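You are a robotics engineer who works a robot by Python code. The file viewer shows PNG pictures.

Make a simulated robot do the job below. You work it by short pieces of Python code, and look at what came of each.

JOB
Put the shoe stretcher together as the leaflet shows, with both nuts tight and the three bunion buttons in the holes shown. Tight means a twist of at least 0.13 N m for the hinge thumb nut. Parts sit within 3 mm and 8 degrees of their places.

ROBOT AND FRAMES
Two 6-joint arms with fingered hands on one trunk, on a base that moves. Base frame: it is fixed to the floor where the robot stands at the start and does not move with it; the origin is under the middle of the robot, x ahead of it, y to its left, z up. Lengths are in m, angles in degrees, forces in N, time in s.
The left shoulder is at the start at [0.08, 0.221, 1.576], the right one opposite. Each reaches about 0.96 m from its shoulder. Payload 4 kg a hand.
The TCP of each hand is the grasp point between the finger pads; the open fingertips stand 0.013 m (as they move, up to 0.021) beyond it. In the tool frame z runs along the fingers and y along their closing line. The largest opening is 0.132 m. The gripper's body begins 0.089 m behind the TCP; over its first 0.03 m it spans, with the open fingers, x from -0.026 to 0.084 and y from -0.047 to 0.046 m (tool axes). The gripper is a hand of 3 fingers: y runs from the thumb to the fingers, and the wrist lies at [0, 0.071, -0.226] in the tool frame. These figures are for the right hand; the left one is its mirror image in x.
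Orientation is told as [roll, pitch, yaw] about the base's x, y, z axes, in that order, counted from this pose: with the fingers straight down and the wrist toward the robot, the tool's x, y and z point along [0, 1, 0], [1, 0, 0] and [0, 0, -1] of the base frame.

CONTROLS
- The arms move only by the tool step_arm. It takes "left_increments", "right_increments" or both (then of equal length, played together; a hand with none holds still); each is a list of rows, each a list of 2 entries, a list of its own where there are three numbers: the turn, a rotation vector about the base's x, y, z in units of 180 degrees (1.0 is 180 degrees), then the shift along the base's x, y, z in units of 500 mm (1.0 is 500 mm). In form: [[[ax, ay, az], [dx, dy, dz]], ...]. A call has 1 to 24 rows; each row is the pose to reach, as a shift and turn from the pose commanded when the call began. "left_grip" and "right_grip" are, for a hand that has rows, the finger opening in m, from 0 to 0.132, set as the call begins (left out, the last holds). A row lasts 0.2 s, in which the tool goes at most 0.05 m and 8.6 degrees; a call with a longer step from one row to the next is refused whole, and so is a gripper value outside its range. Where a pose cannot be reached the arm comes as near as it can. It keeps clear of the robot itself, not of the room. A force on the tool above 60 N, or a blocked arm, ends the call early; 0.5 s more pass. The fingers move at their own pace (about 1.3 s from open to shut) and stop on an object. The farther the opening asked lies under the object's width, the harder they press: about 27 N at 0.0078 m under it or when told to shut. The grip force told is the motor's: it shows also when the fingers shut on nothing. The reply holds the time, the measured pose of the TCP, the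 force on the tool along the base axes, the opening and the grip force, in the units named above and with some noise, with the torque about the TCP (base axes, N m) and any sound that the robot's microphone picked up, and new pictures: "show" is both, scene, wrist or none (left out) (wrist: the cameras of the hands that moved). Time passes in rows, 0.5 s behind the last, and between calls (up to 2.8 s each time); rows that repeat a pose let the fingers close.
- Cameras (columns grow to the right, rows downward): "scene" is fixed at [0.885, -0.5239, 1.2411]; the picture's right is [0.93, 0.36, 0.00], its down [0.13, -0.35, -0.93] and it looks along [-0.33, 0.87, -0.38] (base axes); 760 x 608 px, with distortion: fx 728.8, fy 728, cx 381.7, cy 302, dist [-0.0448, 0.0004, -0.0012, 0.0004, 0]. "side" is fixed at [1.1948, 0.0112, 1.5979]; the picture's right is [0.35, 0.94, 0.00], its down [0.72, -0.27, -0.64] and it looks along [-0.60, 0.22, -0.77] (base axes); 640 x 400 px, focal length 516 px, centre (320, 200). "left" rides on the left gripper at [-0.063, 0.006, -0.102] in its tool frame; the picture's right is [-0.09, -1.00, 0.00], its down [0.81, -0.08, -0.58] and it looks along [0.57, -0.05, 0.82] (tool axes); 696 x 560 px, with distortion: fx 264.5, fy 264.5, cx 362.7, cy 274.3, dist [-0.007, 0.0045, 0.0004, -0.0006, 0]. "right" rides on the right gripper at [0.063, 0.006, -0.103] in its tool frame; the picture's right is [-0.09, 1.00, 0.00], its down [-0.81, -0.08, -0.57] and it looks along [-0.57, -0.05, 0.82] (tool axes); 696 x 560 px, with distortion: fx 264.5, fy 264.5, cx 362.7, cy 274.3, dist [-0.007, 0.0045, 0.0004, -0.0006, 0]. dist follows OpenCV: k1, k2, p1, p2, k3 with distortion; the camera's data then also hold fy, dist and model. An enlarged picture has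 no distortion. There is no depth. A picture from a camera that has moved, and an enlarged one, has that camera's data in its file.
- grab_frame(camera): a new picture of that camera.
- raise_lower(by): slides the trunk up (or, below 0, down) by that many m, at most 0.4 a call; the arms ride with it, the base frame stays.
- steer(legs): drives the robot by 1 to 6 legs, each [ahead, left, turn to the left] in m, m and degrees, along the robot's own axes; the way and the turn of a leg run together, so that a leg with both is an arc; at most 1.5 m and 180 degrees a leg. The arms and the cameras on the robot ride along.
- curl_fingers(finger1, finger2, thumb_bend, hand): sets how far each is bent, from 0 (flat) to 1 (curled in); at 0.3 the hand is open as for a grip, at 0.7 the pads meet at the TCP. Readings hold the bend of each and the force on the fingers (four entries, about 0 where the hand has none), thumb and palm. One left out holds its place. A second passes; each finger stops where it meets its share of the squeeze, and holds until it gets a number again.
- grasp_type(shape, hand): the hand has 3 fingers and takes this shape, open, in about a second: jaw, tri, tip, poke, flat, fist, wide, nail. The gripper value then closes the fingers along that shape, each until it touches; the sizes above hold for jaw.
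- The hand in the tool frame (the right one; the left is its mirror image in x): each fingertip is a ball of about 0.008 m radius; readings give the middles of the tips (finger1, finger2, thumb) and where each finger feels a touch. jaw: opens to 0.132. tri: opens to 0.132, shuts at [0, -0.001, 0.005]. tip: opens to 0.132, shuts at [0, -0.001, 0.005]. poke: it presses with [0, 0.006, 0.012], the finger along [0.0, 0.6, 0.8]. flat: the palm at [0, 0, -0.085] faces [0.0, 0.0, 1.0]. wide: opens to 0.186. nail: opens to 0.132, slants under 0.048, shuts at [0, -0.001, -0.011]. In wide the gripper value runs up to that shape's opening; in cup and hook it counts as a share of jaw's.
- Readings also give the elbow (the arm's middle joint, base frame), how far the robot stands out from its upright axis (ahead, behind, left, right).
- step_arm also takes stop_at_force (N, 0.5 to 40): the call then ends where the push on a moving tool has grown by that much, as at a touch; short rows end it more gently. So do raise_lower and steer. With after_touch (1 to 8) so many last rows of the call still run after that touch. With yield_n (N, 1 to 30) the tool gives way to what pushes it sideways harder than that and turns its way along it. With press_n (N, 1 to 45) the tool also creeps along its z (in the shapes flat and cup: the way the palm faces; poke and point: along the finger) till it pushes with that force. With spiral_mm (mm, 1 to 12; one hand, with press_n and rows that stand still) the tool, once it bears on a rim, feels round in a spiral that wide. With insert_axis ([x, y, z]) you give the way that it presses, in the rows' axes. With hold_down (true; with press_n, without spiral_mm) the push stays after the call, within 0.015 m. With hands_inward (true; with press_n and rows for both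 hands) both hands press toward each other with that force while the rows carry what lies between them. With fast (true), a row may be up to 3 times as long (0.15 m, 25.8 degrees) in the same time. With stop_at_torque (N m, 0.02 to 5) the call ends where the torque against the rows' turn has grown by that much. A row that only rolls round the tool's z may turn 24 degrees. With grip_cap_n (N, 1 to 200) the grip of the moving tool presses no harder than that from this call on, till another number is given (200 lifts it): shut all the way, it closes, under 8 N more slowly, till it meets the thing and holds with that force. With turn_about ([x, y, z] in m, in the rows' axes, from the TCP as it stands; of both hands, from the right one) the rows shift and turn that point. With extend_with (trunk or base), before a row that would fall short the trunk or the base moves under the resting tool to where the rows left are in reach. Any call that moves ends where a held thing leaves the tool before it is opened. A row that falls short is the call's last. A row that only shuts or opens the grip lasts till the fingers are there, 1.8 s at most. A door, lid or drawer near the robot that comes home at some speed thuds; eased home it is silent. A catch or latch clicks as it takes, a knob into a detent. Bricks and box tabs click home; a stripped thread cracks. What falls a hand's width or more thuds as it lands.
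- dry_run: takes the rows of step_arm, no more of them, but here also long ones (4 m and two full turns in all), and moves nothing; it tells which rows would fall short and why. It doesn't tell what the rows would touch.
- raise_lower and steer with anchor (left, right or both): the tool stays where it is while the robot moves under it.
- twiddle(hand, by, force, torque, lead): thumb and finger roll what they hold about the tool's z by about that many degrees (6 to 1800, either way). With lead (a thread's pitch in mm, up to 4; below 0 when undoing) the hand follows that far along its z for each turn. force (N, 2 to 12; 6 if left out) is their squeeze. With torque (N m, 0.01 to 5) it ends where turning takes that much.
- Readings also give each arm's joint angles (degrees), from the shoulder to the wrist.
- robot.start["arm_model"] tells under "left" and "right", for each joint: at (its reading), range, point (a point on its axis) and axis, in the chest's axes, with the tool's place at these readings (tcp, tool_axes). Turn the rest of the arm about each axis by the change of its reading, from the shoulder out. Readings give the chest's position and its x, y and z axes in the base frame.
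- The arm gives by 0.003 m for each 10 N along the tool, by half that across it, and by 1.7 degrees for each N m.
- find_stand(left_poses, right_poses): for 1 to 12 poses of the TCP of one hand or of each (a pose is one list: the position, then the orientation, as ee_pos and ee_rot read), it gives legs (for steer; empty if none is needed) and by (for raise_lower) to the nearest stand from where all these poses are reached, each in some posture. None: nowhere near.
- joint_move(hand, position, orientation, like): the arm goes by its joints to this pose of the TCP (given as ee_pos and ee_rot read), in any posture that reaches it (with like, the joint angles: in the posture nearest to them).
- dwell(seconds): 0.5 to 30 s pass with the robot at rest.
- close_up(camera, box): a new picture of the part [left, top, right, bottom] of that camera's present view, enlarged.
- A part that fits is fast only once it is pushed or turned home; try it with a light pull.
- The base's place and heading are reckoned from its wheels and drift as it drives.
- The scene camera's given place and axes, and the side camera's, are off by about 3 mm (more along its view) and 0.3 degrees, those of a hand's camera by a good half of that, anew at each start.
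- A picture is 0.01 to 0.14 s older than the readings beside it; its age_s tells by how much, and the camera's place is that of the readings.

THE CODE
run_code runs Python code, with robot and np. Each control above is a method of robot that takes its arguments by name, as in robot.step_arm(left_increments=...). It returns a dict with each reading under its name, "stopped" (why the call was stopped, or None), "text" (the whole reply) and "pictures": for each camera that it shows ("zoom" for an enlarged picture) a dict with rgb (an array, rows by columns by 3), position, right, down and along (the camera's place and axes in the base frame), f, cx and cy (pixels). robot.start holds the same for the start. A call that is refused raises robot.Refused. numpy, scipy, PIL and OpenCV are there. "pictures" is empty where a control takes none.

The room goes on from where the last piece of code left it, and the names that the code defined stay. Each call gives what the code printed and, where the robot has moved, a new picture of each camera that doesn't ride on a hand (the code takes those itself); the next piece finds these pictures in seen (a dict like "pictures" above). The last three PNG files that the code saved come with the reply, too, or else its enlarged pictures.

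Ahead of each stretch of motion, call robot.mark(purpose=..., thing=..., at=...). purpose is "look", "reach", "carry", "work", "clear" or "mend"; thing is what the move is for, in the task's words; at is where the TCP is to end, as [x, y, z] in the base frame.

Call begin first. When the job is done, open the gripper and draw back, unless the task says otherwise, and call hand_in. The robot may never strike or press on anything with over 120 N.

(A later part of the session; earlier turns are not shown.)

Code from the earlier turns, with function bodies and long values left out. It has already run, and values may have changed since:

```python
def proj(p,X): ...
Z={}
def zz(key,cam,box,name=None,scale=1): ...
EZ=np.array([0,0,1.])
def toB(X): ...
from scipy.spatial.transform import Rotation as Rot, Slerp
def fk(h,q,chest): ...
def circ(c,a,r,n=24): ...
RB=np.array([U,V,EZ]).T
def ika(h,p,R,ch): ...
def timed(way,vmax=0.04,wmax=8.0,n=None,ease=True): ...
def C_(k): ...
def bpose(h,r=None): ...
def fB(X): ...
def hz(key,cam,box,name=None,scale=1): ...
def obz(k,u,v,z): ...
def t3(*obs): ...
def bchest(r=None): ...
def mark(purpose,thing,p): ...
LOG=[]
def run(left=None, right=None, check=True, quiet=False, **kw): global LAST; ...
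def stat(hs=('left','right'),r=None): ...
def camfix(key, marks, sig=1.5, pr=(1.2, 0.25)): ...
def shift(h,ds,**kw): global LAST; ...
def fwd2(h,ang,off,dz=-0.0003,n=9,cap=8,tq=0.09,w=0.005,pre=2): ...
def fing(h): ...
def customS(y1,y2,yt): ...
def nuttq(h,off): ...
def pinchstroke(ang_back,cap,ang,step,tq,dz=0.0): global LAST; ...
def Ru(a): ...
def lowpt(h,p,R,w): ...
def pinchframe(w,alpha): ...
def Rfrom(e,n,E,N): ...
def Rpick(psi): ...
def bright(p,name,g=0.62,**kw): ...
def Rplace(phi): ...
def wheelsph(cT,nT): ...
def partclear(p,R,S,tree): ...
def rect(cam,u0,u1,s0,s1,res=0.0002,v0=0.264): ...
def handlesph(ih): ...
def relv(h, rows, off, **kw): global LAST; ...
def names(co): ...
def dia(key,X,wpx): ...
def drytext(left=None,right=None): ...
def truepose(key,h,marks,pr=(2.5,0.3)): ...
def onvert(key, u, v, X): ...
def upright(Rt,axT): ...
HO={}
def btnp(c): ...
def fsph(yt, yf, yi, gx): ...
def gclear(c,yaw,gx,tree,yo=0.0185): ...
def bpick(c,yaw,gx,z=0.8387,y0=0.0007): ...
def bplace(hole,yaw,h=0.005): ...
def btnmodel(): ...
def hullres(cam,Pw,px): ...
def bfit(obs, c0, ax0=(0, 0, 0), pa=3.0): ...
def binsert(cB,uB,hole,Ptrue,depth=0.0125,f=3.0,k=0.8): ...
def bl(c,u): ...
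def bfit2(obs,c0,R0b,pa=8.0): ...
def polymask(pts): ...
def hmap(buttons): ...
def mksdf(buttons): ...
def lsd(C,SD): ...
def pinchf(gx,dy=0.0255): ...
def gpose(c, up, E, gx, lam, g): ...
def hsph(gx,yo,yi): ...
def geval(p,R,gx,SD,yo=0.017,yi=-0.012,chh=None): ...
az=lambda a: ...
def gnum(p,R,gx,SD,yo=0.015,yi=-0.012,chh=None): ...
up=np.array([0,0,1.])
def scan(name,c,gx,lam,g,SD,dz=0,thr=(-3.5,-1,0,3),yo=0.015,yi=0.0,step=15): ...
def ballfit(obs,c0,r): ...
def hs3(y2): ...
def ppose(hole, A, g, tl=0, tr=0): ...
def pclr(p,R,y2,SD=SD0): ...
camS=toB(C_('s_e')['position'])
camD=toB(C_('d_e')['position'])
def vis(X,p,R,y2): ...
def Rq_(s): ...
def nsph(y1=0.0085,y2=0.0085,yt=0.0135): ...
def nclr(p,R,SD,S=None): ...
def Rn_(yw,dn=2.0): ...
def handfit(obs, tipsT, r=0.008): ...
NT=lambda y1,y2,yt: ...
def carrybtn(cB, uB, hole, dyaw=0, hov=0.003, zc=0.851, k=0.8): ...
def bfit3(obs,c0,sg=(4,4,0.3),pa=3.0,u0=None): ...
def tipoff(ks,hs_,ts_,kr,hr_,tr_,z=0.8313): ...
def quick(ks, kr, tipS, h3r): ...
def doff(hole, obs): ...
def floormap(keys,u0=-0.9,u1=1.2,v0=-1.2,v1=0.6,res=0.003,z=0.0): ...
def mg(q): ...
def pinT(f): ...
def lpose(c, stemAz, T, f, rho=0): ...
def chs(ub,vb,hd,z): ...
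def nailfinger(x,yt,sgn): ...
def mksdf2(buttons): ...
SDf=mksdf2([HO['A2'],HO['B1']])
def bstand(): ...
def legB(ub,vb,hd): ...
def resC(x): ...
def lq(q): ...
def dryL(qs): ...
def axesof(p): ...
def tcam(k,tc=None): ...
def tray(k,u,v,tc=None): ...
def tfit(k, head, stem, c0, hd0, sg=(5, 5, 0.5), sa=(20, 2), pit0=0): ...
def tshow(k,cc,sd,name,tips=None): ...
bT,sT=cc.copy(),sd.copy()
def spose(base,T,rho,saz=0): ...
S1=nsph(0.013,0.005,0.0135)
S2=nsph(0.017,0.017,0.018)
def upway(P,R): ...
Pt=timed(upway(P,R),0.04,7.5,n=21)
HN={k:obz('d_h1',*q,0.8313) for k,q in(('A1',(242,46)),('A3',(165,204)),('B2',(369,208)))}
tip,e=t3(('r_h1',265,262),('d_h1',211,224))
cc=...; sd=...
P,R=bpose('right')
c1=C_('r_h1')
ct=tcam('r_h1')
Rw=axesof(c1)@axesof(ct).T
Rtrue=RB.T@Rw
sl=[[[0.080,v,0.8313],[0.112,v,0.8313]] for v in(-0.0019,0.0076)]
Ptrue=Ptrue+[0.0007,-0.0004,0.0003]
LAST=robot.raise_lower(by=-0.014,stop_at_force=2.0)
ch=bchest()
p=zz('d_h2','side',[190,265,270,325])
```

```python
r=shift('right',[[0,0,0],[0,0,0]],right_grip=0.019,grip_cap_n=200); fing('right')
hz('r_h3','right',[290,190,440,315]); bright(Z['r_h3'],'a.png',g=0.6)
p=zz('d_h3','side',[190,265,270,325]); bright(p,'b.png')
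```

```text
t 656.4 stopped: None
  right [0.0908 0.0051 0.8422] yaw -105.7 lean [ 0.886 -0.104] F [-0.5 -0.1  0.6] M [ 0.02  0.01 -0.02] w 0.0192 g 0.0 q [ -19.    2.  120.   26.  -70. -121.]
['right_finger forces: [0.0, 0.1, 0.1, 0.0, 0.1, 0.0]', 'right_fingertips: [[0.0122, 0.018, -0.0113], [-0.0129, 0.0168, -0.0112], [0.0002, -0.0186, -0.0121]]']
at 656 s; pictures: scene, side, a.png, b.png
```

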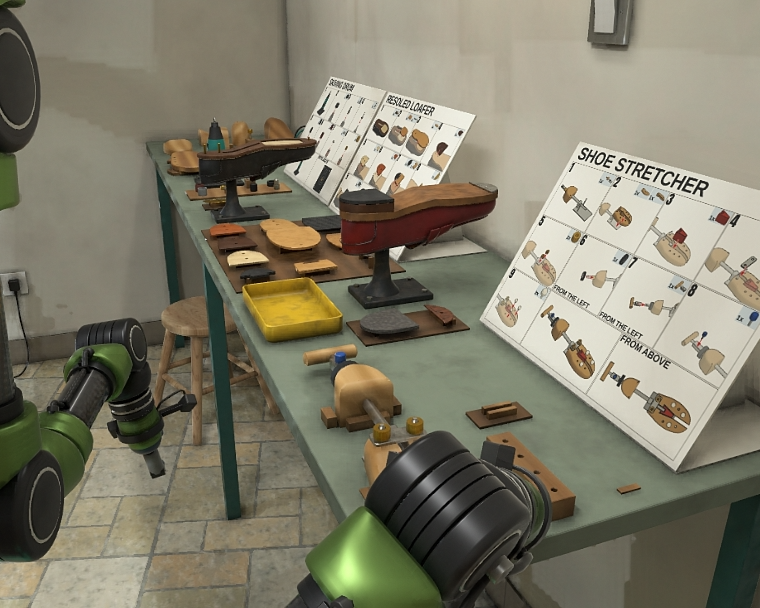

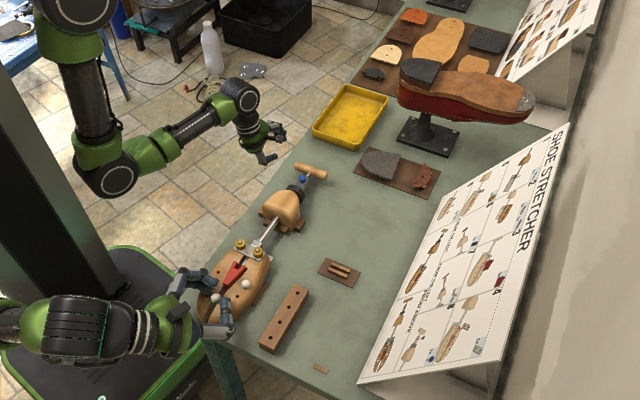

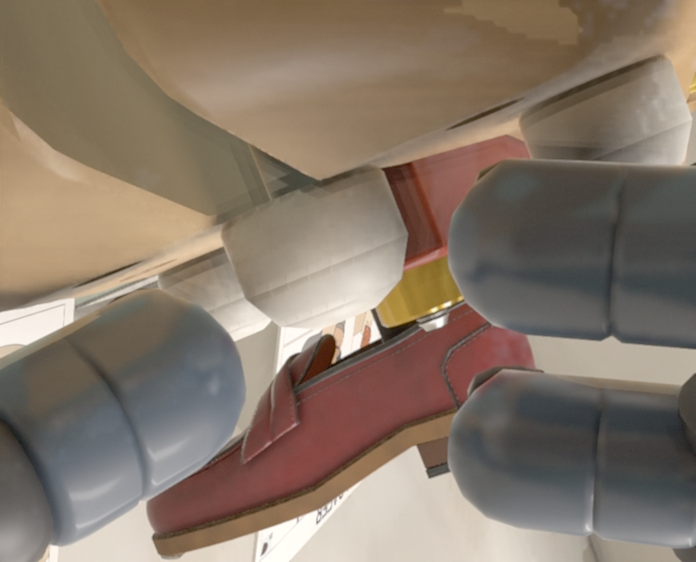

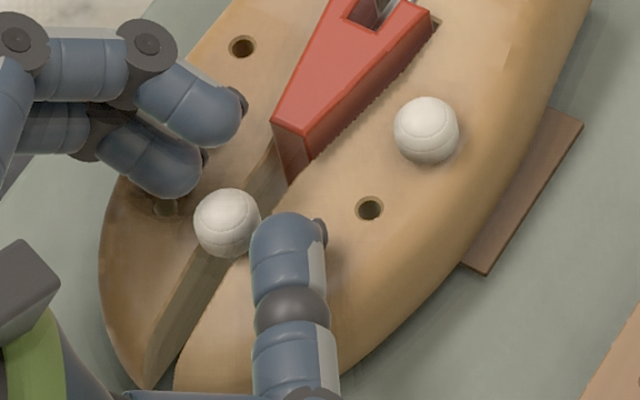

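```python
camfix('r_h3',[(HN['A3'],484,114),(HN['B3'],113,277)],sig=1.5,pr=(3,0.1))
cS,uS=bfit3([('d_h3','head',[(193,220),(201,198),(226,187),(250,196),(259,215),(248,252),(228,259),(203,247)]),('r_h3','head',[(222,238),(243,292),(275,322),(310,327),(350,314),(390,297),(406,268),(406,235),(384,172)])],np.array([0.103,0.003,0.8313]),sg=(3,3,0.7),pa=4)
def visS(X,p,R,S):
    C=p+S[:,:3]@R.T; out=[]
    for c in(camS,camD):
        d=(c-X)/np.linalg.norm(c-X); t=np.maximum((C-X)@d,0); out.append(round(1e3*float((np.linalg.norm(C-X-t[:,None]*d,axis=1)-S[:,3]).min()),1))
    return out
chh=(np.r_[ch[0][:2],1.50],ch[1]); Sg=nsph(0.011,0.011,0.011)
for yw in list(range(150,306,10))+[120,105]:
    R_=Rn_(yw); p_=np.r_[(cS-R_@[0,0.002,0])[:2],0.8297+0.003]; p3=np.r_[(HO['B3']-R_@[0,0.002,0])[:2],0.8297+0.006]; q=ika('right',p_,R_,chh); q3=ika('right',p3,R_,chh)
    print(yw,'pick',nclr(p_,R_,SDf,S2),nclr(p_,R_,SDf,nsph(0.0155,0.0155,0.016)),'B3',nclr(p3,R_,SDf,S2),'vis',visS(HO['B3']+[0,0,0.001],p3+[0,0,0.008],R_,Sg),None if q is None else q.round().astype(int).tolist(),None if q3 is None else q3.round().astype(int).tolist())
```

```text
shot [ 0.67 -0.03  1.06  0.02 -0.02  0.07] res 1.4
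base [0.1032 0.0025 0.8308] up [ 0.036 -0.032  0.999] tip [0.1027 0.0029 0.8181] scale -1.0 sd [0.21 0.11 0.09 1.39 1.97 0.78] res 2.0
150 pick -3.3 -2.5 B3 5.1 vis [2.9, 3.7] [-41, 40, 23, -20, -101, -27] None
160 pick -2.8 -1.9 B3 5.1 vis [1.2, 5.4] [-43, 37, 31, -25, -101, -36] None
170 pick -0.8 0.1 B3 2.8 vis [1.1, 3.7] [-44, 33, 37, -30, -100, -44] [-42, 39, 27, -30, -96, -43]
180 pick -0.1 0.2 B3 2.3 vis [3.2, 1.8] [-44, 30, 42, -34, -97, -53] [-43, 35, 35, -35, -94, -53]
190 pick -2.3 -1.9 B3 2.8 vis [4.8, -0.2] [-45, 27, 47, -38, -94, -62] [-44, 31, 41, -38, -91, -61]
200 pick -3.3 -2.6 B3 4.4 vis [6.8, -2.3] [-46, 24, 52, -40, -89, -70] [-44, 28, 47, -41, -87, -70]
210 pick -3.2 -2.7 B3 5.1 vis [8.7, -4.4] [-46, 21, 56, -42, -84, -78] [-44, 24, 52, -42, -82, -78]
220 pick -2.7 -2.1 B3 3.8 vis [9.9, -6.6] [-46, 19, 60, -43, -79, -86] [-44, 22, 57, -43, -77, -87]
230 pick -0.5 -0.5 B3 2.5 vis [7.2, -7.5] [-46, 16, 64, -43, -73, -95] [-44, 19, 60, -43, -71, -95]
240 pick -0.9 -0.1 B3 2.3 vis [4.4, -5.4] [-45, 14, 67, -41, -66, -104] [-43, 17, 64, -41, -65, -105]
250 pick -2.7 -2.2 B3 3.9 vis [1.8, -3.2] [-44, 12, 70, -38, -60, -113] [-43, 15, 67, -38, -59, -115]
260 pick -3.2 -2.4 B3 5.1 vis [-0.3, -1.1] [-43, 10, 72, -34, -54, -124] [-41, 13, 69, -33, -53, -126]
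270 pick -2.1 -1.6 B3 5.1 vis [0.6, 0.9] [-42, 9, 74, -27, -49, -137] [-40, 12, 71, -26, -48, -139]
280 pick -0.0 0.2 B3 5.1 vis [0.2, 2.8] [-40, 8, 75, -18, -44, -152] [-38, 11, 72, -17, -44, -154]
290 pick 1.6 1.9 B3 5.1 vis [0.1, 4.6] [-38, 7, 76, -7, -42, -169] [-37, 10, 73, -6, -41, -171]
300 pick 2.1 2.1 B3 5.1 vis [-3.6, 4.6] [-36, 7, 76, 4, -41, 173] [-35, 10, 73, 6, -41, 171]
120 pick -0.2 0.3 B3 5.1 vis [3.3, -2.7] None None
105 pick 2.1 2.1 B3 5.1 vis [6.0, -5.4] None None
at 656 s; pictures: none, as the robot has not moved
```

```python
Rk=Rn_(288); pk=np.r_[(cS-Rk@[0,0.0025,0])[:2],0.8475]
mark('reach','bunion button',np.r_[pk[:2],0.8297])
LAST=robot.raise_lower(by=0.31); LOG.append(LAST); stat(['right']); ch=bchest()
P,R=bpose('right'); q0=ika('right',P,R,ch); q1=ika('right',pk+[0,0,0.03],Rk,ch); print(q0.round(),q1.round())
way=[(P,R)]+[(P+(pk+[0,0,0.03]-P)*s_,fk('right',q0+(q1-q0)*s_,ch)[1]) for s_ in(0.2,0.4,0.6,0.8)]+[(pk+[0,0,0.03],Rk),(pk,Rk)]
Pt=timed(way,0.035,7.5); print(len(Pt),[ika('right',*x,ch).round().astype(int).tolist() for x in Pt[::2]],[nclr(*x,mksdf2([HO['A2'],HO['B1'],cS]),S2) for x in Pt[-2:]])
run(right=Pt,right_grip=0.0175); fing('right'); ch=bchest()
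hz('r_i1','right',[300,200,420,320]); bright(Z['r_i1'],'a.png')
p=zz('d_i1','side',[190,265,270,325]); bright(p,'b.png')
p=zz('s_i1','scene',[395,455,485,527]); bright(p,'c.png')
```

```text
t 660.8 stopped: None
  right [0.0911 0.0055 1.1514] yaw -105.7 lean [ 0.886 -0.105] F [ 0.5 -0.2 -0.7] M [-0.01  0.01 -0.02] w 0.0193 g 0.1 q [ -19.    2.  120.   26.  -70. -121.]
[ -19.    2.  119.   26.  -70. -121.] [ -39.    6.   85.   -9.  -50. -167.]
13 [[-19, 2, 118, 25, -69, -123], [-22, 2, 114, 18, -67, -133], [-26, 3, 109, 12, -64, -142], [-30, 3, 102, 5, -61, -151], [-34, 5, 95, -1, -56, -159], [-38, 6, 87, -7, -51, -166], [-39, 7, 79, -9, -45, -166]] [21.9, 8.9]
t 663.7 stopped: None
  right [0.1018 0.0043 0.8466] yaw -72.1 lean [ 0.014 -0.032] F [ 0.8 -0.5 -0.1] M [-0.01  0.02 -0.02] w 0.0176 g 0.0 q [ -39.    6.   80.   -9.  -45. -166.]
['right_finger forces: [0.0, 0.1, 0.0, 0.0, 0.0, 0.0]', 'right_fingertips: [[0.0116, 0.0171, -0.0107], [-0.0129, 0.0168, -0.0112], [-0.0002, -0.0181, -0.012]]']
at 664 s; pictures: scene, side, a.png, b.png, c.png
```

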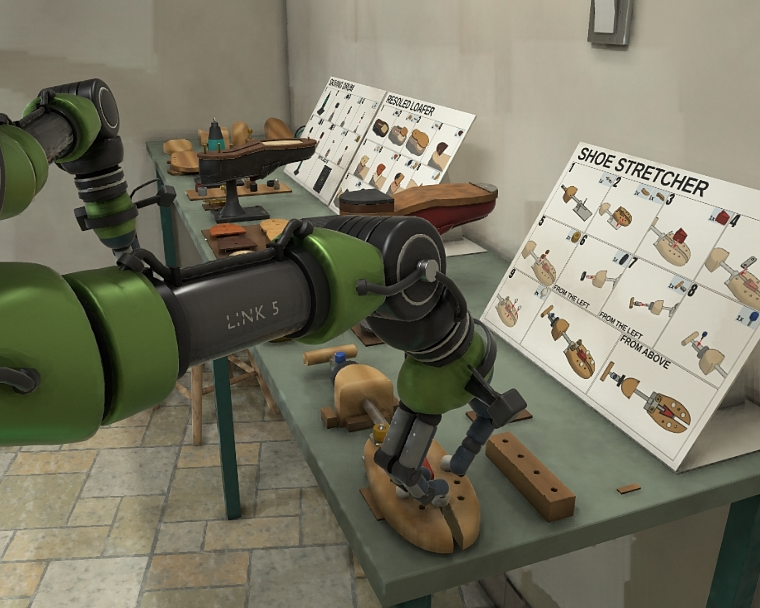

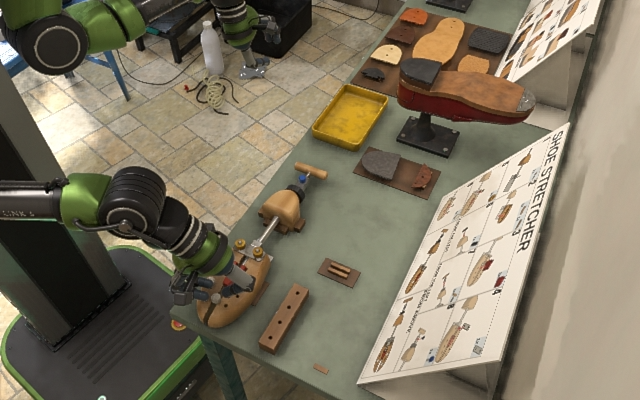

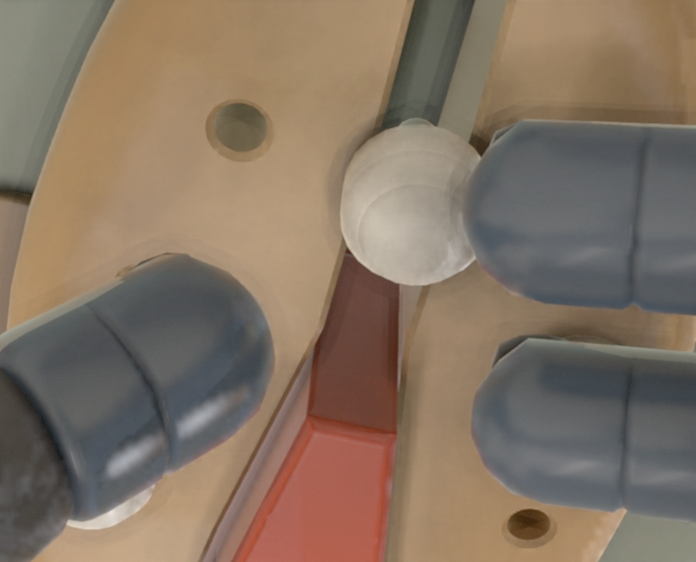

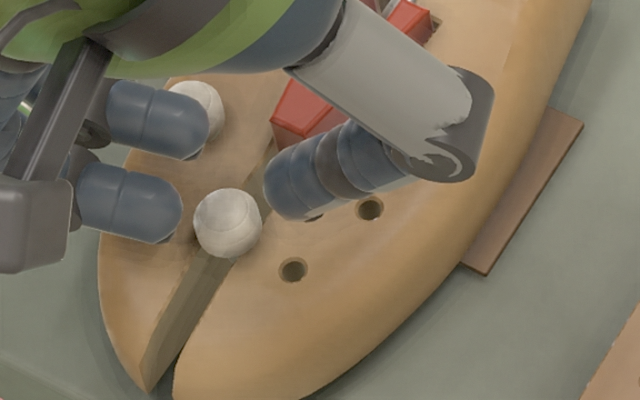

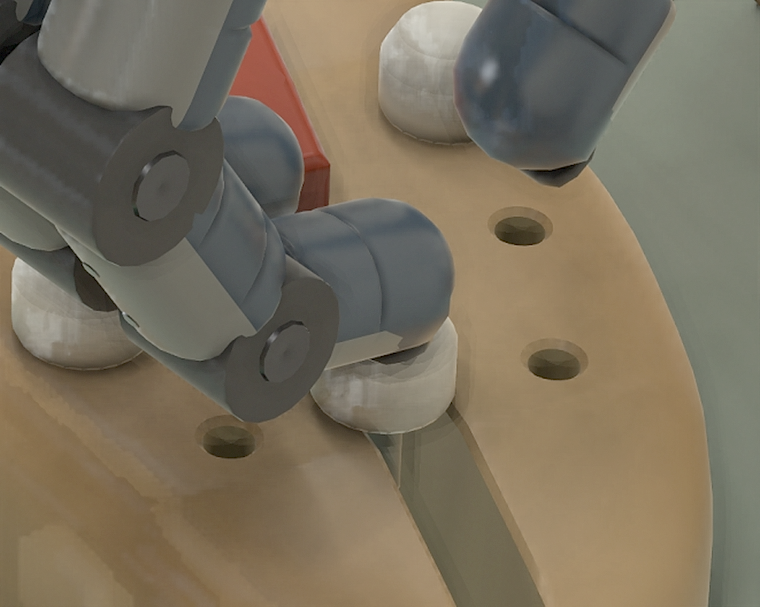

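```python
P,R=bpose('right'); d=R@np.array([0.0007,0.0016,0]); d[2]=0
r=shift('right',[d*min(1,0.7+i)+[0,0,-z] for i,z in enumerate((0.002,0.006,0.0105,0.0138,0.0155,0.0167,0.0178,0.0189,0.020))],stop_at_force=1.6); fing('right')
hz('r_i2','right',[300,200,420,320]); bright(Z['r_i2'],'a.png')
p=zz('d_i2','side',[190,270,260,320]); bright(p,'b.png')
p=zz('s_i2','scene',[395,455,485,527]); bright(p,'c.png')
```

```text
t 666.0 stopped: None
  right [0.1023 0.0035 0.8299] yaw -72.2 lean [ 0.015 -0.034] F [ 0.4 -0.3  1. ] M [0.03 0.02 0.01] w 0.0176 g 0.0 q [ -39.    7.   76.  -10.  -42. -165.]
['right_finger forces: [0.0, 0.0, 0.0, 0.0, 0.8, 0.0]', 'right_fingertips: [[0.0116, 0.0171, -0.0107], [-0.0129, 0.0168, -0.0112], [-0.0002, -0.0181, -0.012]]', 'right_touch: [-, -, [0.0018, -0.0162, -0.0014]]']
at 666 s; pictures: scene, side, a.png, b.png, c.png
```

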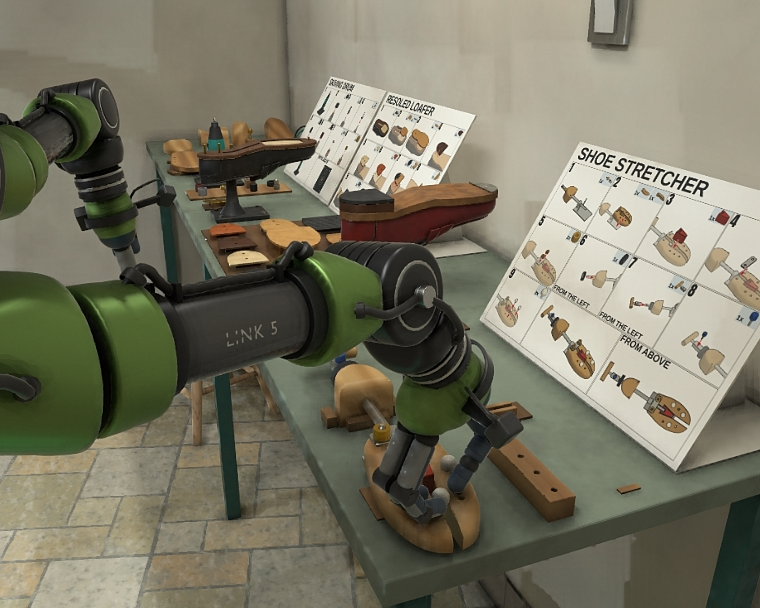

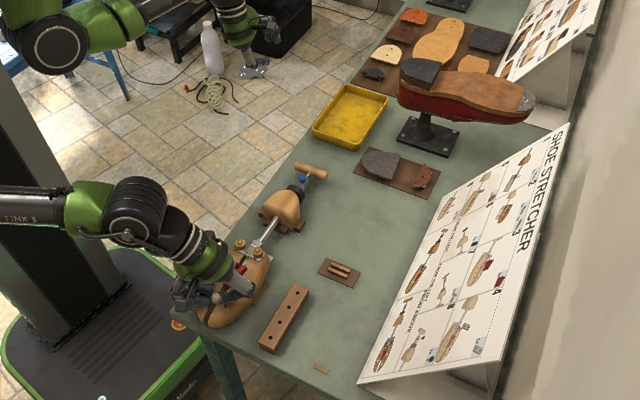

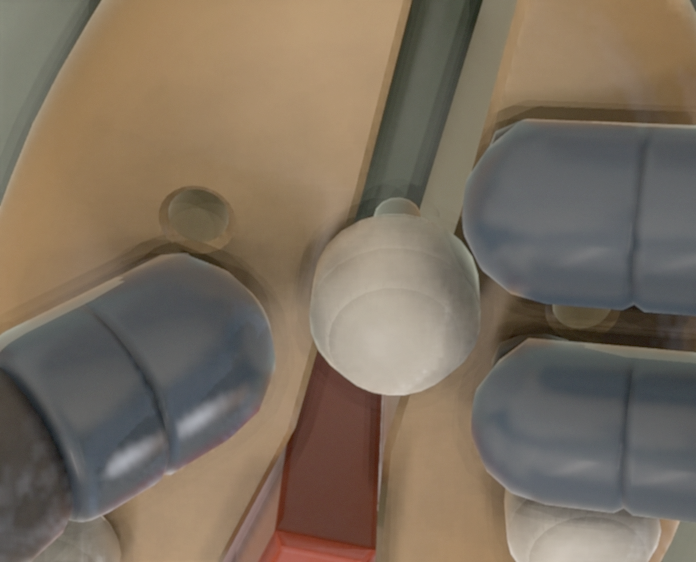

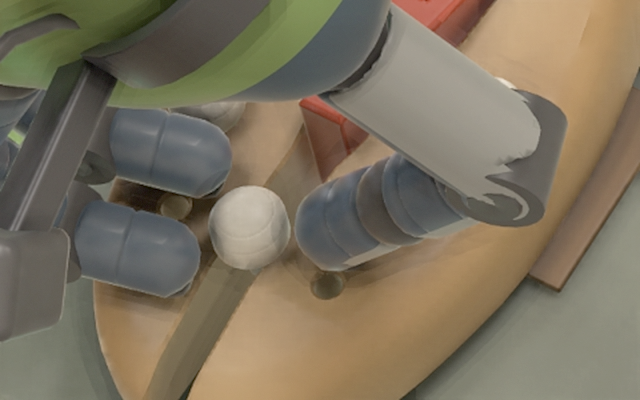

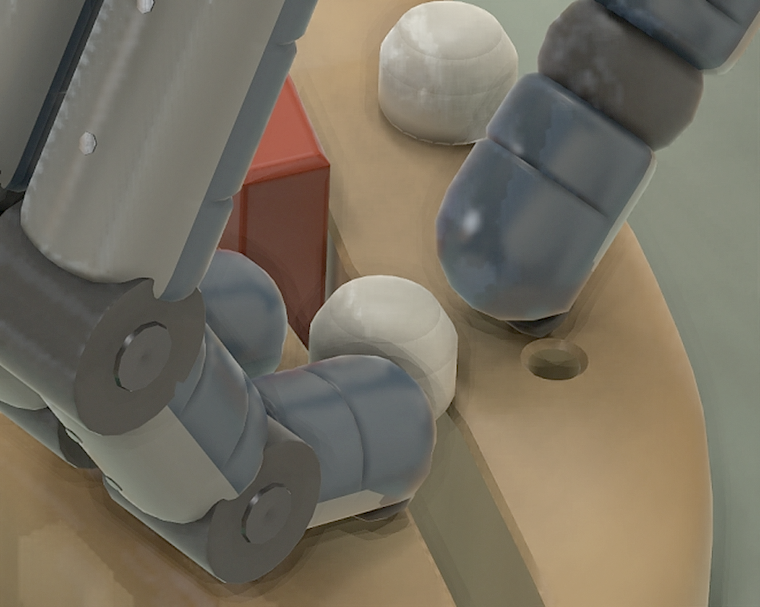

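```python
r=shift('right',[[0,0,0]]*5,right_grip=0.0,grip_cap_n=7); fing('right')
hz('r_i3','right',[320,220,400,300]); bright(Z['r_i3'],'a.png')
p=zz('d_i3','side',[190,270,260,320]); bright(p,'b.png')
```

```text
t 667.7 stopped: None
  right [0.1022 0.0033 0.83  ] yaw -72.0 lean [ 0.014 -0.032] F [0.  0.9 2.4] M [0.01 0.01 0.01] w 0.0066 g 5.9 q [ -39.    7.   77.  -10.  -42. -165.]
['right_finger forces: [3.8, 3.8, 0.0, 0.1, 6.8, 0.0]', 'right_fingertips: [[0.0124, 0.0121, -0.0108], [-0.0122, 0.0104, -0.0107], [0.0001, -0.0111, -0.0127]]', 'right_touch: [[0.0075, 0.007, -0.0055], [-0.0067, 0.0056, -0.0054], [0.0001, -0.0048, -0.0097]]']
at 668 s; pictures: scene, side, a.png, b.png
```

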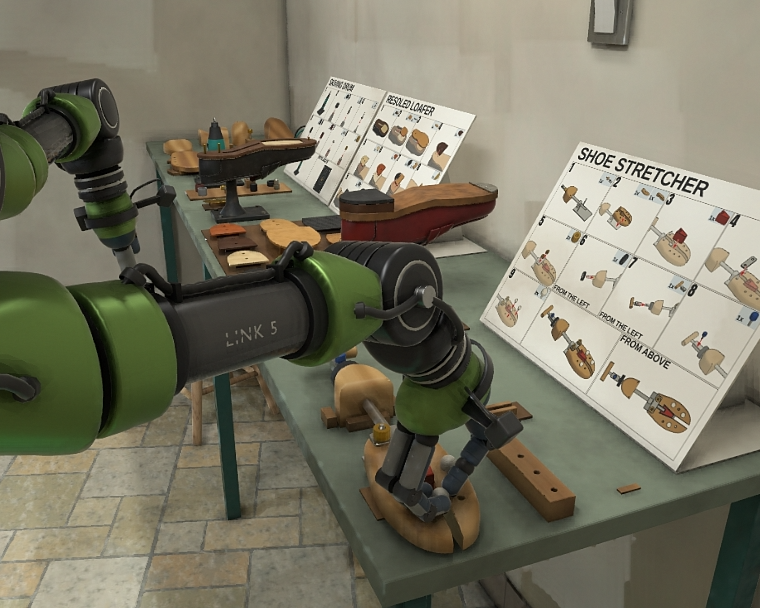

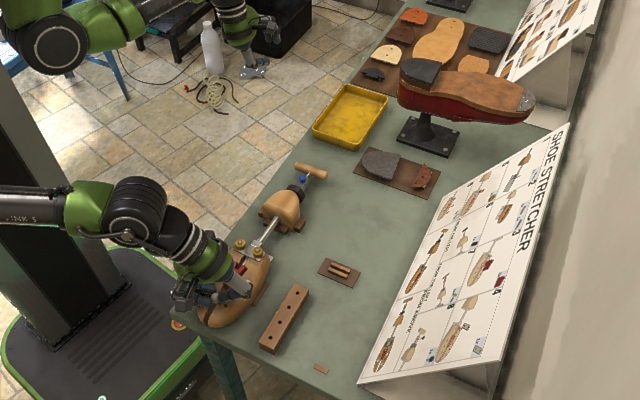

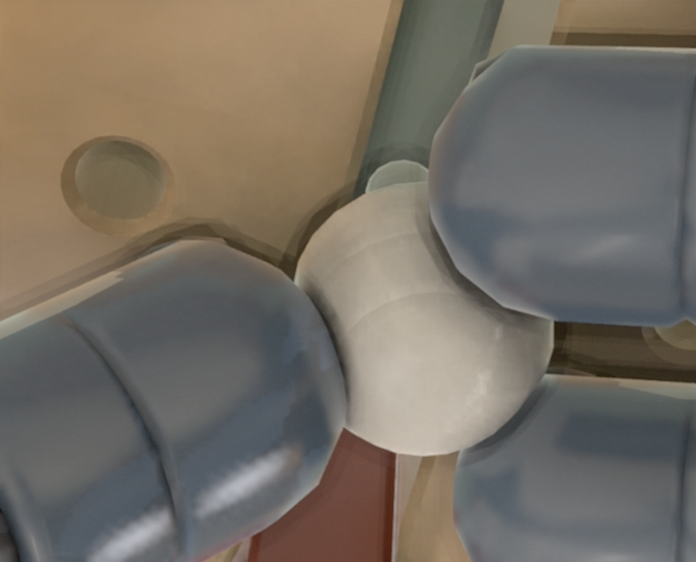

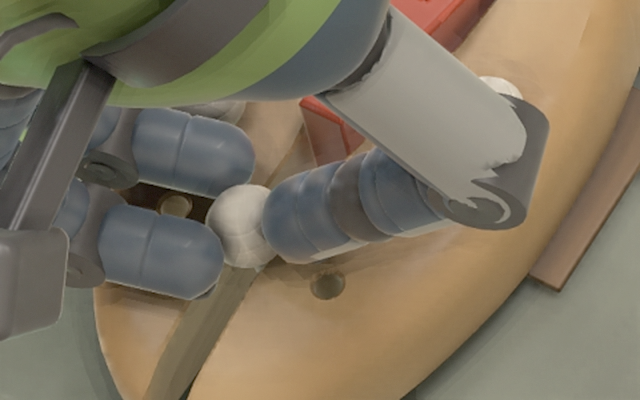

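```python
mark('carry','bunion button',np.r_[HO['B3'][:2],0.837])
P,R=bpose('right'); d=HN['B3']-np.array([0.1032,0.0028,0.8313]); d[2]=0; offB=np.array([0,0.0022,-0.0015])+R.T@np.array([0,0,-0.0128])
r=relv('right',[(up*a,d*s_+[0,0,z]) for a,s_,z in((0,0,0.003),(0,0,0.009),(0,0,0.016),(-2,0.2,0.020),(-5.5,0.65,0.020),(-8,0.95,0.0185),(-8,1,0.0172))],offB); fing('right')
p=zz('s_j1','scene',[432,476,482,516]); bright(p,'a.png')
p=zz('d_j1','side',[205,285,253,315]); bright(p,'b.png')
hz('r_j1','right',[305,205,395,285]); bright(Z['r_j1'],'c.png')
```

```text
t 669.7 stopped: None
  right [0.1055 0.0234 0.8463] yaw -80.1 lean [ 0.005 -0.036] F [ 0.2  0.6 -0.7] M [ 0.02 -0.02  0.02] w 0.0044 g 7.3 q [ -39.    9.   76.  -17.  -46. -155.]
['right_finger forces: [4.8, 4.6, 0.0, 0.0, 5.0, 0.0]', 'right_fingertips: [[0.0119, 0.009, -0.0111], [-0.0124, 0.01, -0.0109], [-0.0002, -0.01, -0.0119]]', 'right_touch: [[0.0071, 0.0051, -0.0041], [-0.0076, 0.0041, -0.0036], [-0.0001, -0.0057, -0.009]]']
at 670 s; pictures: scene, side, a.png, b.png, c.png
```

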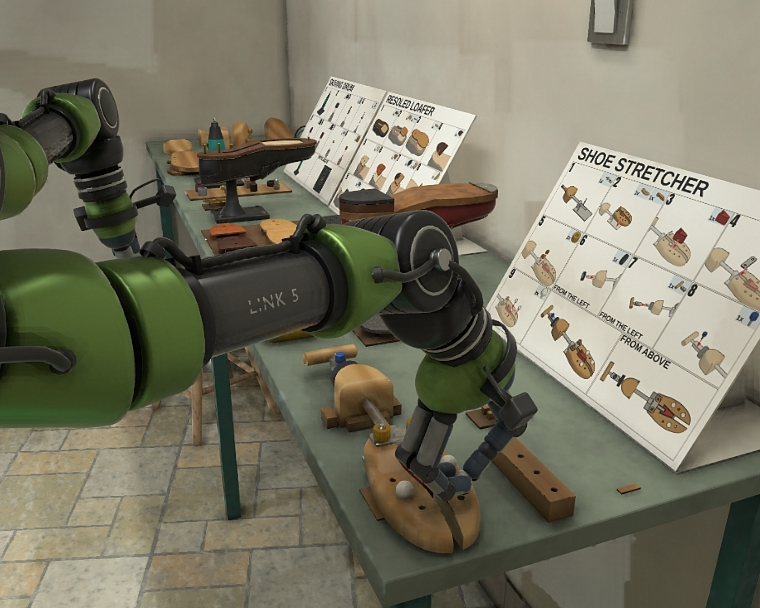

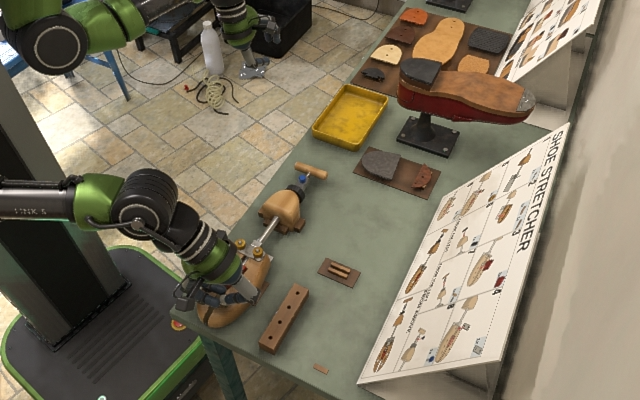

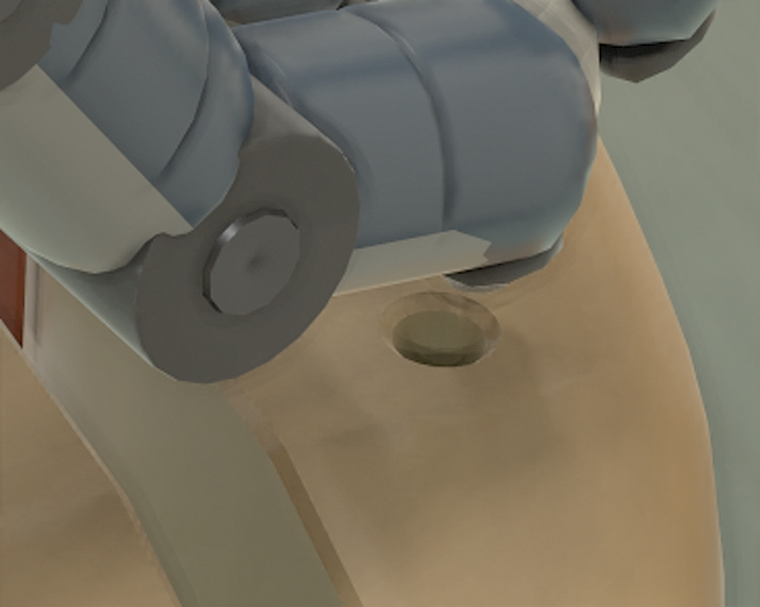

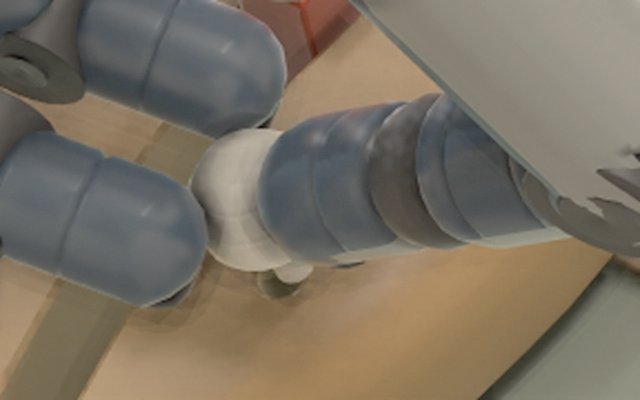

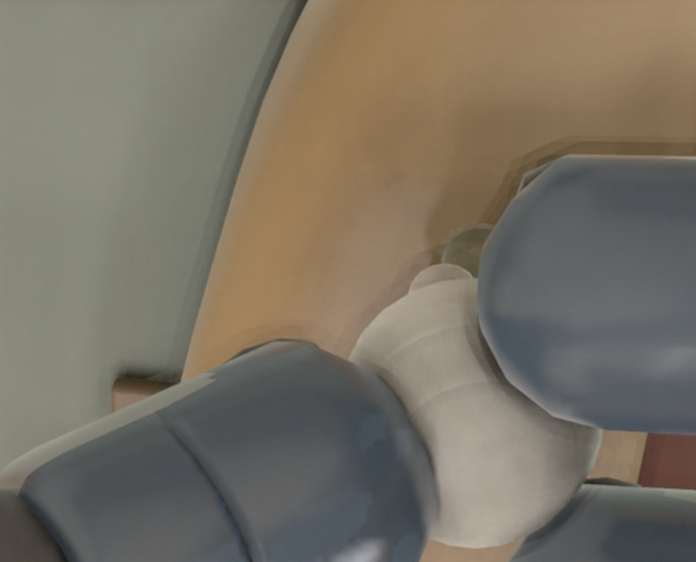

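```python
hole=obz('d_j1',279,280,0.8313); print(hole.round(4),obz('s_j1',440,329,0.8313).round(4))
camfix('r_j1',[(hole,480,266)],sig=0.5,pr=(2.5,0.15))
RJ=[('head',[(350,358),(365,327),(400,298),(440,282),(470,277),(600,435),(590,478),(560,515),(520,538),(480,548),(445,542)]),('stem',[(408,293),(413,277),(440,264),(462,267),(474,277)])]
cB,uB=bfit3([('r_j1',*RJ[0]),('r_j1',*RJ[1]),('d_j1','head',[(191,185),(200,158),(222,136),(250,128),(280,131),(210,250),(235,267),(262,272)]),('d_j1','stem',[(275,274),(285,282),(298,283),(310,276),(313,266)])],hole+[0,0.001,0.016],sg=(3,3,1.0),pa=12)
tip=cB-0.0128*uB; print(((tip-hole)*1e3).round(2),'tilt',np.degrees(np.arccos(uB[2])).round(1))
for k,nm in(('s_j1','a.png'),('d_j1','b.png'),('r_j1','c.png')):
    c=C_(k); bright(c,nm,lines=[circ(fB(hole),EZ,0.00355),circ(fB(tip),RB@uB,0.0022),circ(fB(cB),RB@uB,0.0078),circ(fB(cB+0.007*uB),RB@uB,0.0079),circ(fB(cB+0.0102*uB),RB@uB,0.0065)])
```

```text
[0.1062 0.0229 0.8313] [0.1052 0.0225 0.8313]
shot [-0.28 -0.29 -0.03  0.   -0.   -0.  ] res 0.0
base [0.1059 0.0236 0.8465] up [ 0.043 -0.148  0.988] tip [0.1053 0.0255 0.8339] scale -2.2 sd [0.12 0.04 0.2  0.27 0.29 0.47] res 3.9
[-0.88  2.58  2.58] tilt 8.8
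at 670 s; pictures: a.png, b.png, c.png
```

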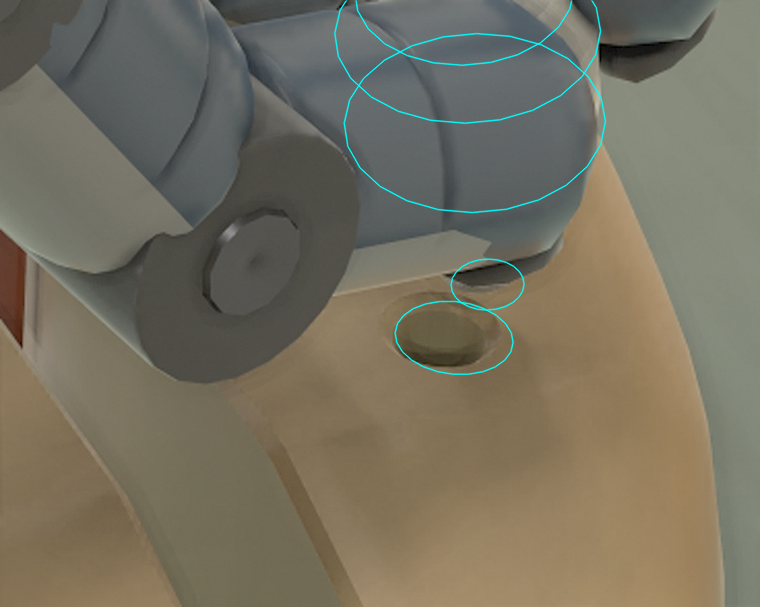

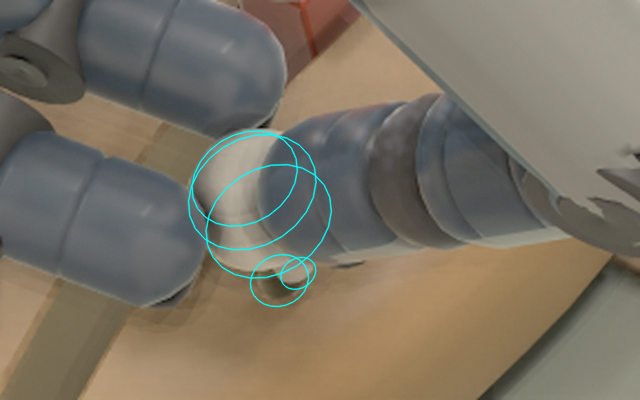

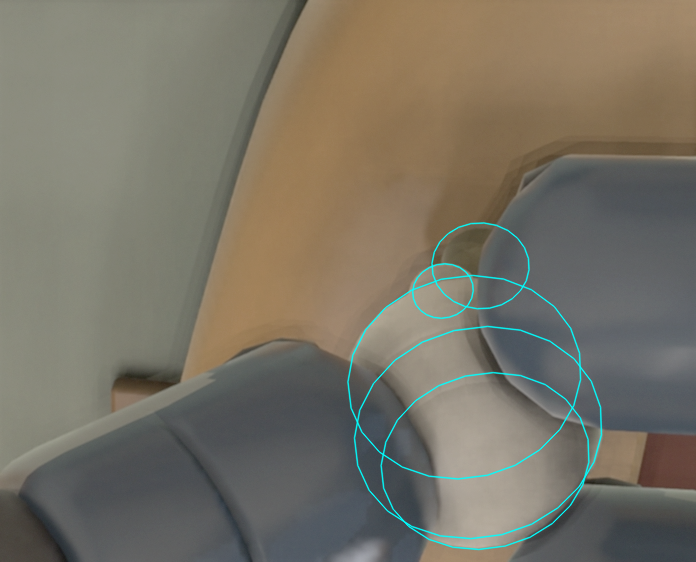

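```python
hs_=obz('d_i1',293,269,0.8313); print('B3 by side',hs_.round(4),proj(C_('d_j1'),fB(hs_)))
a=0.92*np.degrees([uB[1],-uB[0],0]); d=np.r_[(hole-cB)[:2],-0.0004]; print(a.round(1),d.round(4))
P,R=bpose('right'); print(ika('right',P,Rot.from_rotvec(np.radians(a)).as_matrix()@R,ch).round())
r=relv('right',[(a*0.5,d*0.5),(a,d)],np.array([0.0,0.0012,-0.0008])); fing('right')
p=zz('s_j2','scene',[432,476,482,516]); bright(p,'a.png')
p=zz('d_j2','side',[205,285,253,315]); bright(p,'b.png')
hz('r_j2','right',[305,205,395,285]); bright(Z['r_j2'],'c.png')
```

```text
B3 by side [0.1052 0.0223 0.8313] [279.3182 271.2796]
[-7.8 -2.2  0. ] [ 0.0003 -0.0007 -0.0004]
[ -38.   15.   70.  -13.  -53. -158.]
t 670.7 stopped: None
  right [0.1066 0.0228 0.8461] yaw -80.2 lean [-0.03   0.101] F [0.7 0.3 0.6] M [-0.02  0.03  0.02] w 0.0044 g 7.2 q [ -38.   14.   71.  -12.  -53. -159.]
['right_finger forces: [4.7, 4.5, 0.0, 0.0, 5.0, 0.1]', 'right_fingertips: [[0.0119, 0.009, -0.0111], [-0.0124, 0.01, -0.0109], [-0.0002, -0.01, -0.0119]]', 'right_touch: [[0.0064, 0.005, -0.0043], [-0.0069, 0.0037, -0.0037], [0.0003, -0.006, -0.0093]]']
at 671 s; pictures: scene, side, a.png, b.png, c.png
```

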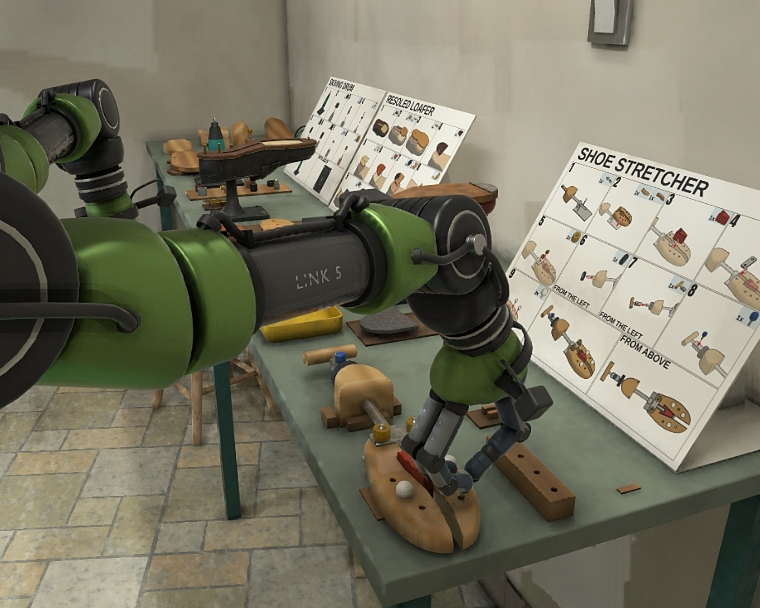

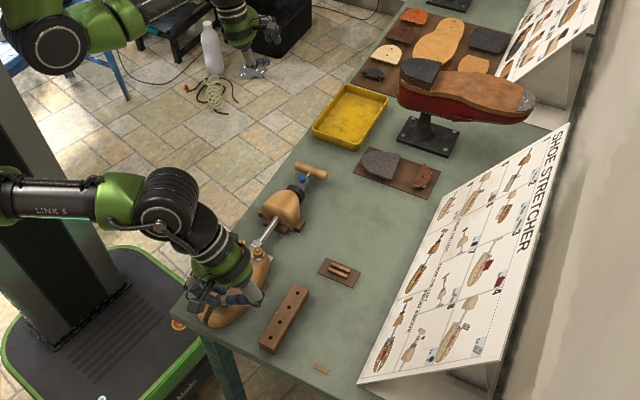

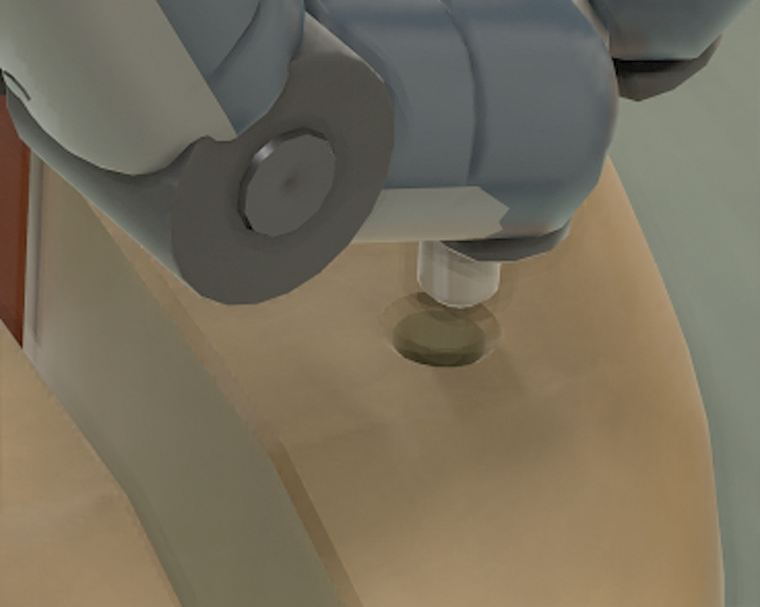

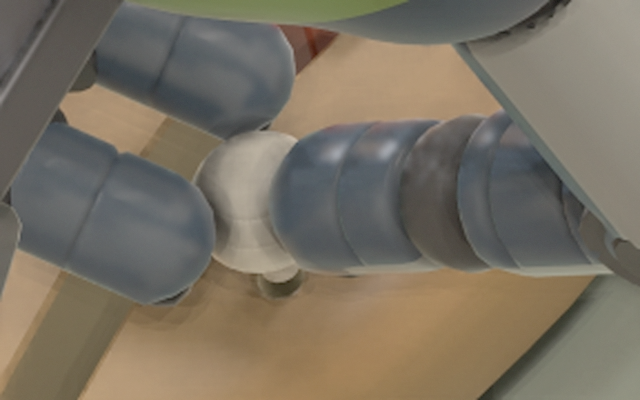

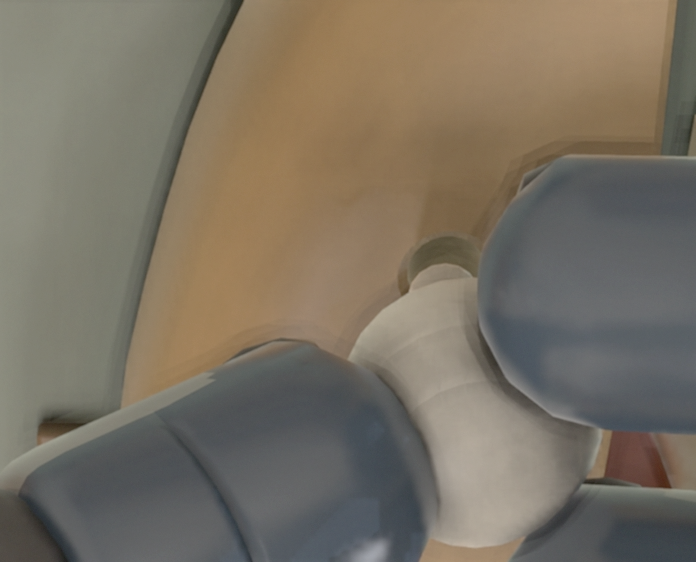

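```python
hole=np.array([0.1052,0.0224,0.8313])
o=doff(hole,[('s_j2',(440,329),(458,284)),('d_j2',(279.3,273),(281,267)),('r_j2',(446.5,276),(442,290))])
o2=doff(hole,[('s_j2',(440,329),(458,284)),('r_j2',(446.5,276),(442,290))])
camfix('r_j2',[(hole,446.5,276)],sig=0.5,pr=(2.5,0.15))
cB,uB=bfit3([('r_j2',*RJ[0]),('r_j2',*RJ[1]),('s_j2','stem',[(419,248),(417,280),(432,298),(458,307),(485,301),(498,286),(500,268)])],hole+o+[0,0,0.0128],sg=(3,3,1.0),pa=12); print(((cB-0.0128*uB-hole)*1e3).round(2))
c=C_('r_j2'); tip=cB-0.0128*uB; bright(c,'c.png',lines=[circ(fB(hole),EZ,0.00355),circ(fB(hole-[0,0,0.00075]),EZ,0.0028),circ(fB(tip),RB@uB,0.0022),circ(fB(cB),RB@uB,0.0078)],crop=(340,190,560,360),scale=3)
```

```text
tip-hole mm [0.42 0.87 3.22] res [ 0.04  0.11 -0.15 -0.1  -0.15  0.08]
tip-hole mm [0.61 0.74 3.49] res [0.03 0.02 0.02 0.03]
shot [ 0.33  0.14  0.01 -0.    0.    0.  ] res 0.0
base [0.106  0.023  0.8474] up [ 0.008 -0.019  1.   ] tip [0.1059 0.0232 0.8346] scale -2.8 sd [0.07 0.04 0.1  0.27 0.26 0.42] res 2.4
[0.67 0.82 3.32]
at 671 s; pictures: c.png
```

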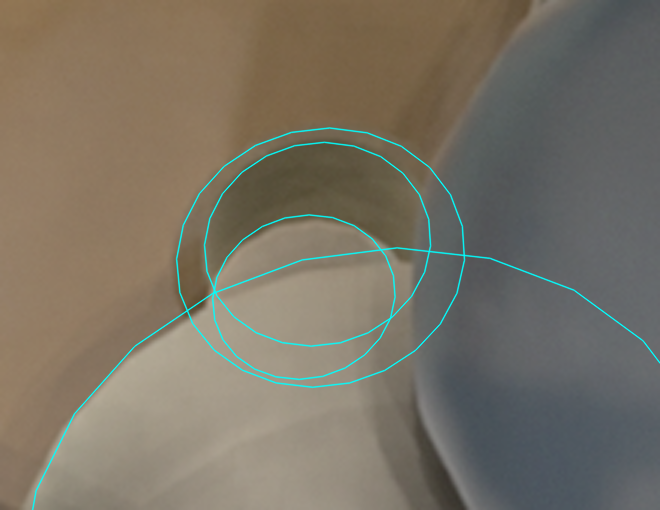

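```python
r=shift('right',[[-0.0003,-0.00045,-0.0015]]); fing('right')
p=zz('s_j3','scene',[432,476,482,516]); bright(p,'a.png')
p=zz('d_j3','side',[205,285,253,315]); bright(p,'b.png')
hz('r_j3','right',[305,205,395,285]); bright(Z['r_j3'],'c.png')
```

```text
t 671.2 stopped: None
  right [0.1045 0.0214 0.8437] yaw -80.1 lean [-0.032  0.104] F [-0.2 -0.2 -0.6] M [ 0.01  0.01 -0.01] w 0.0044 g 6.8 q [ -38.   14.   71.  -13.  -53. -158.]
['right_finger forces: [4.6, 4.5, 0.0, 0.0, 5.0, 0.1]', 'right_fingertips: [[0.0119, 0.009, -0.0111], [-0.0124, 0.01, -0.0109], [-0.0002, -0.01, -0.0119]]', 'right_touch: [[0.0067, 0.0051, -0.0045], [-0.0068, 0.0039, -0.0039], [0.0002, -0.0066, -0.0091]]']
at 671 s; pictures: scene, side, a.png, b.png, c.png
```

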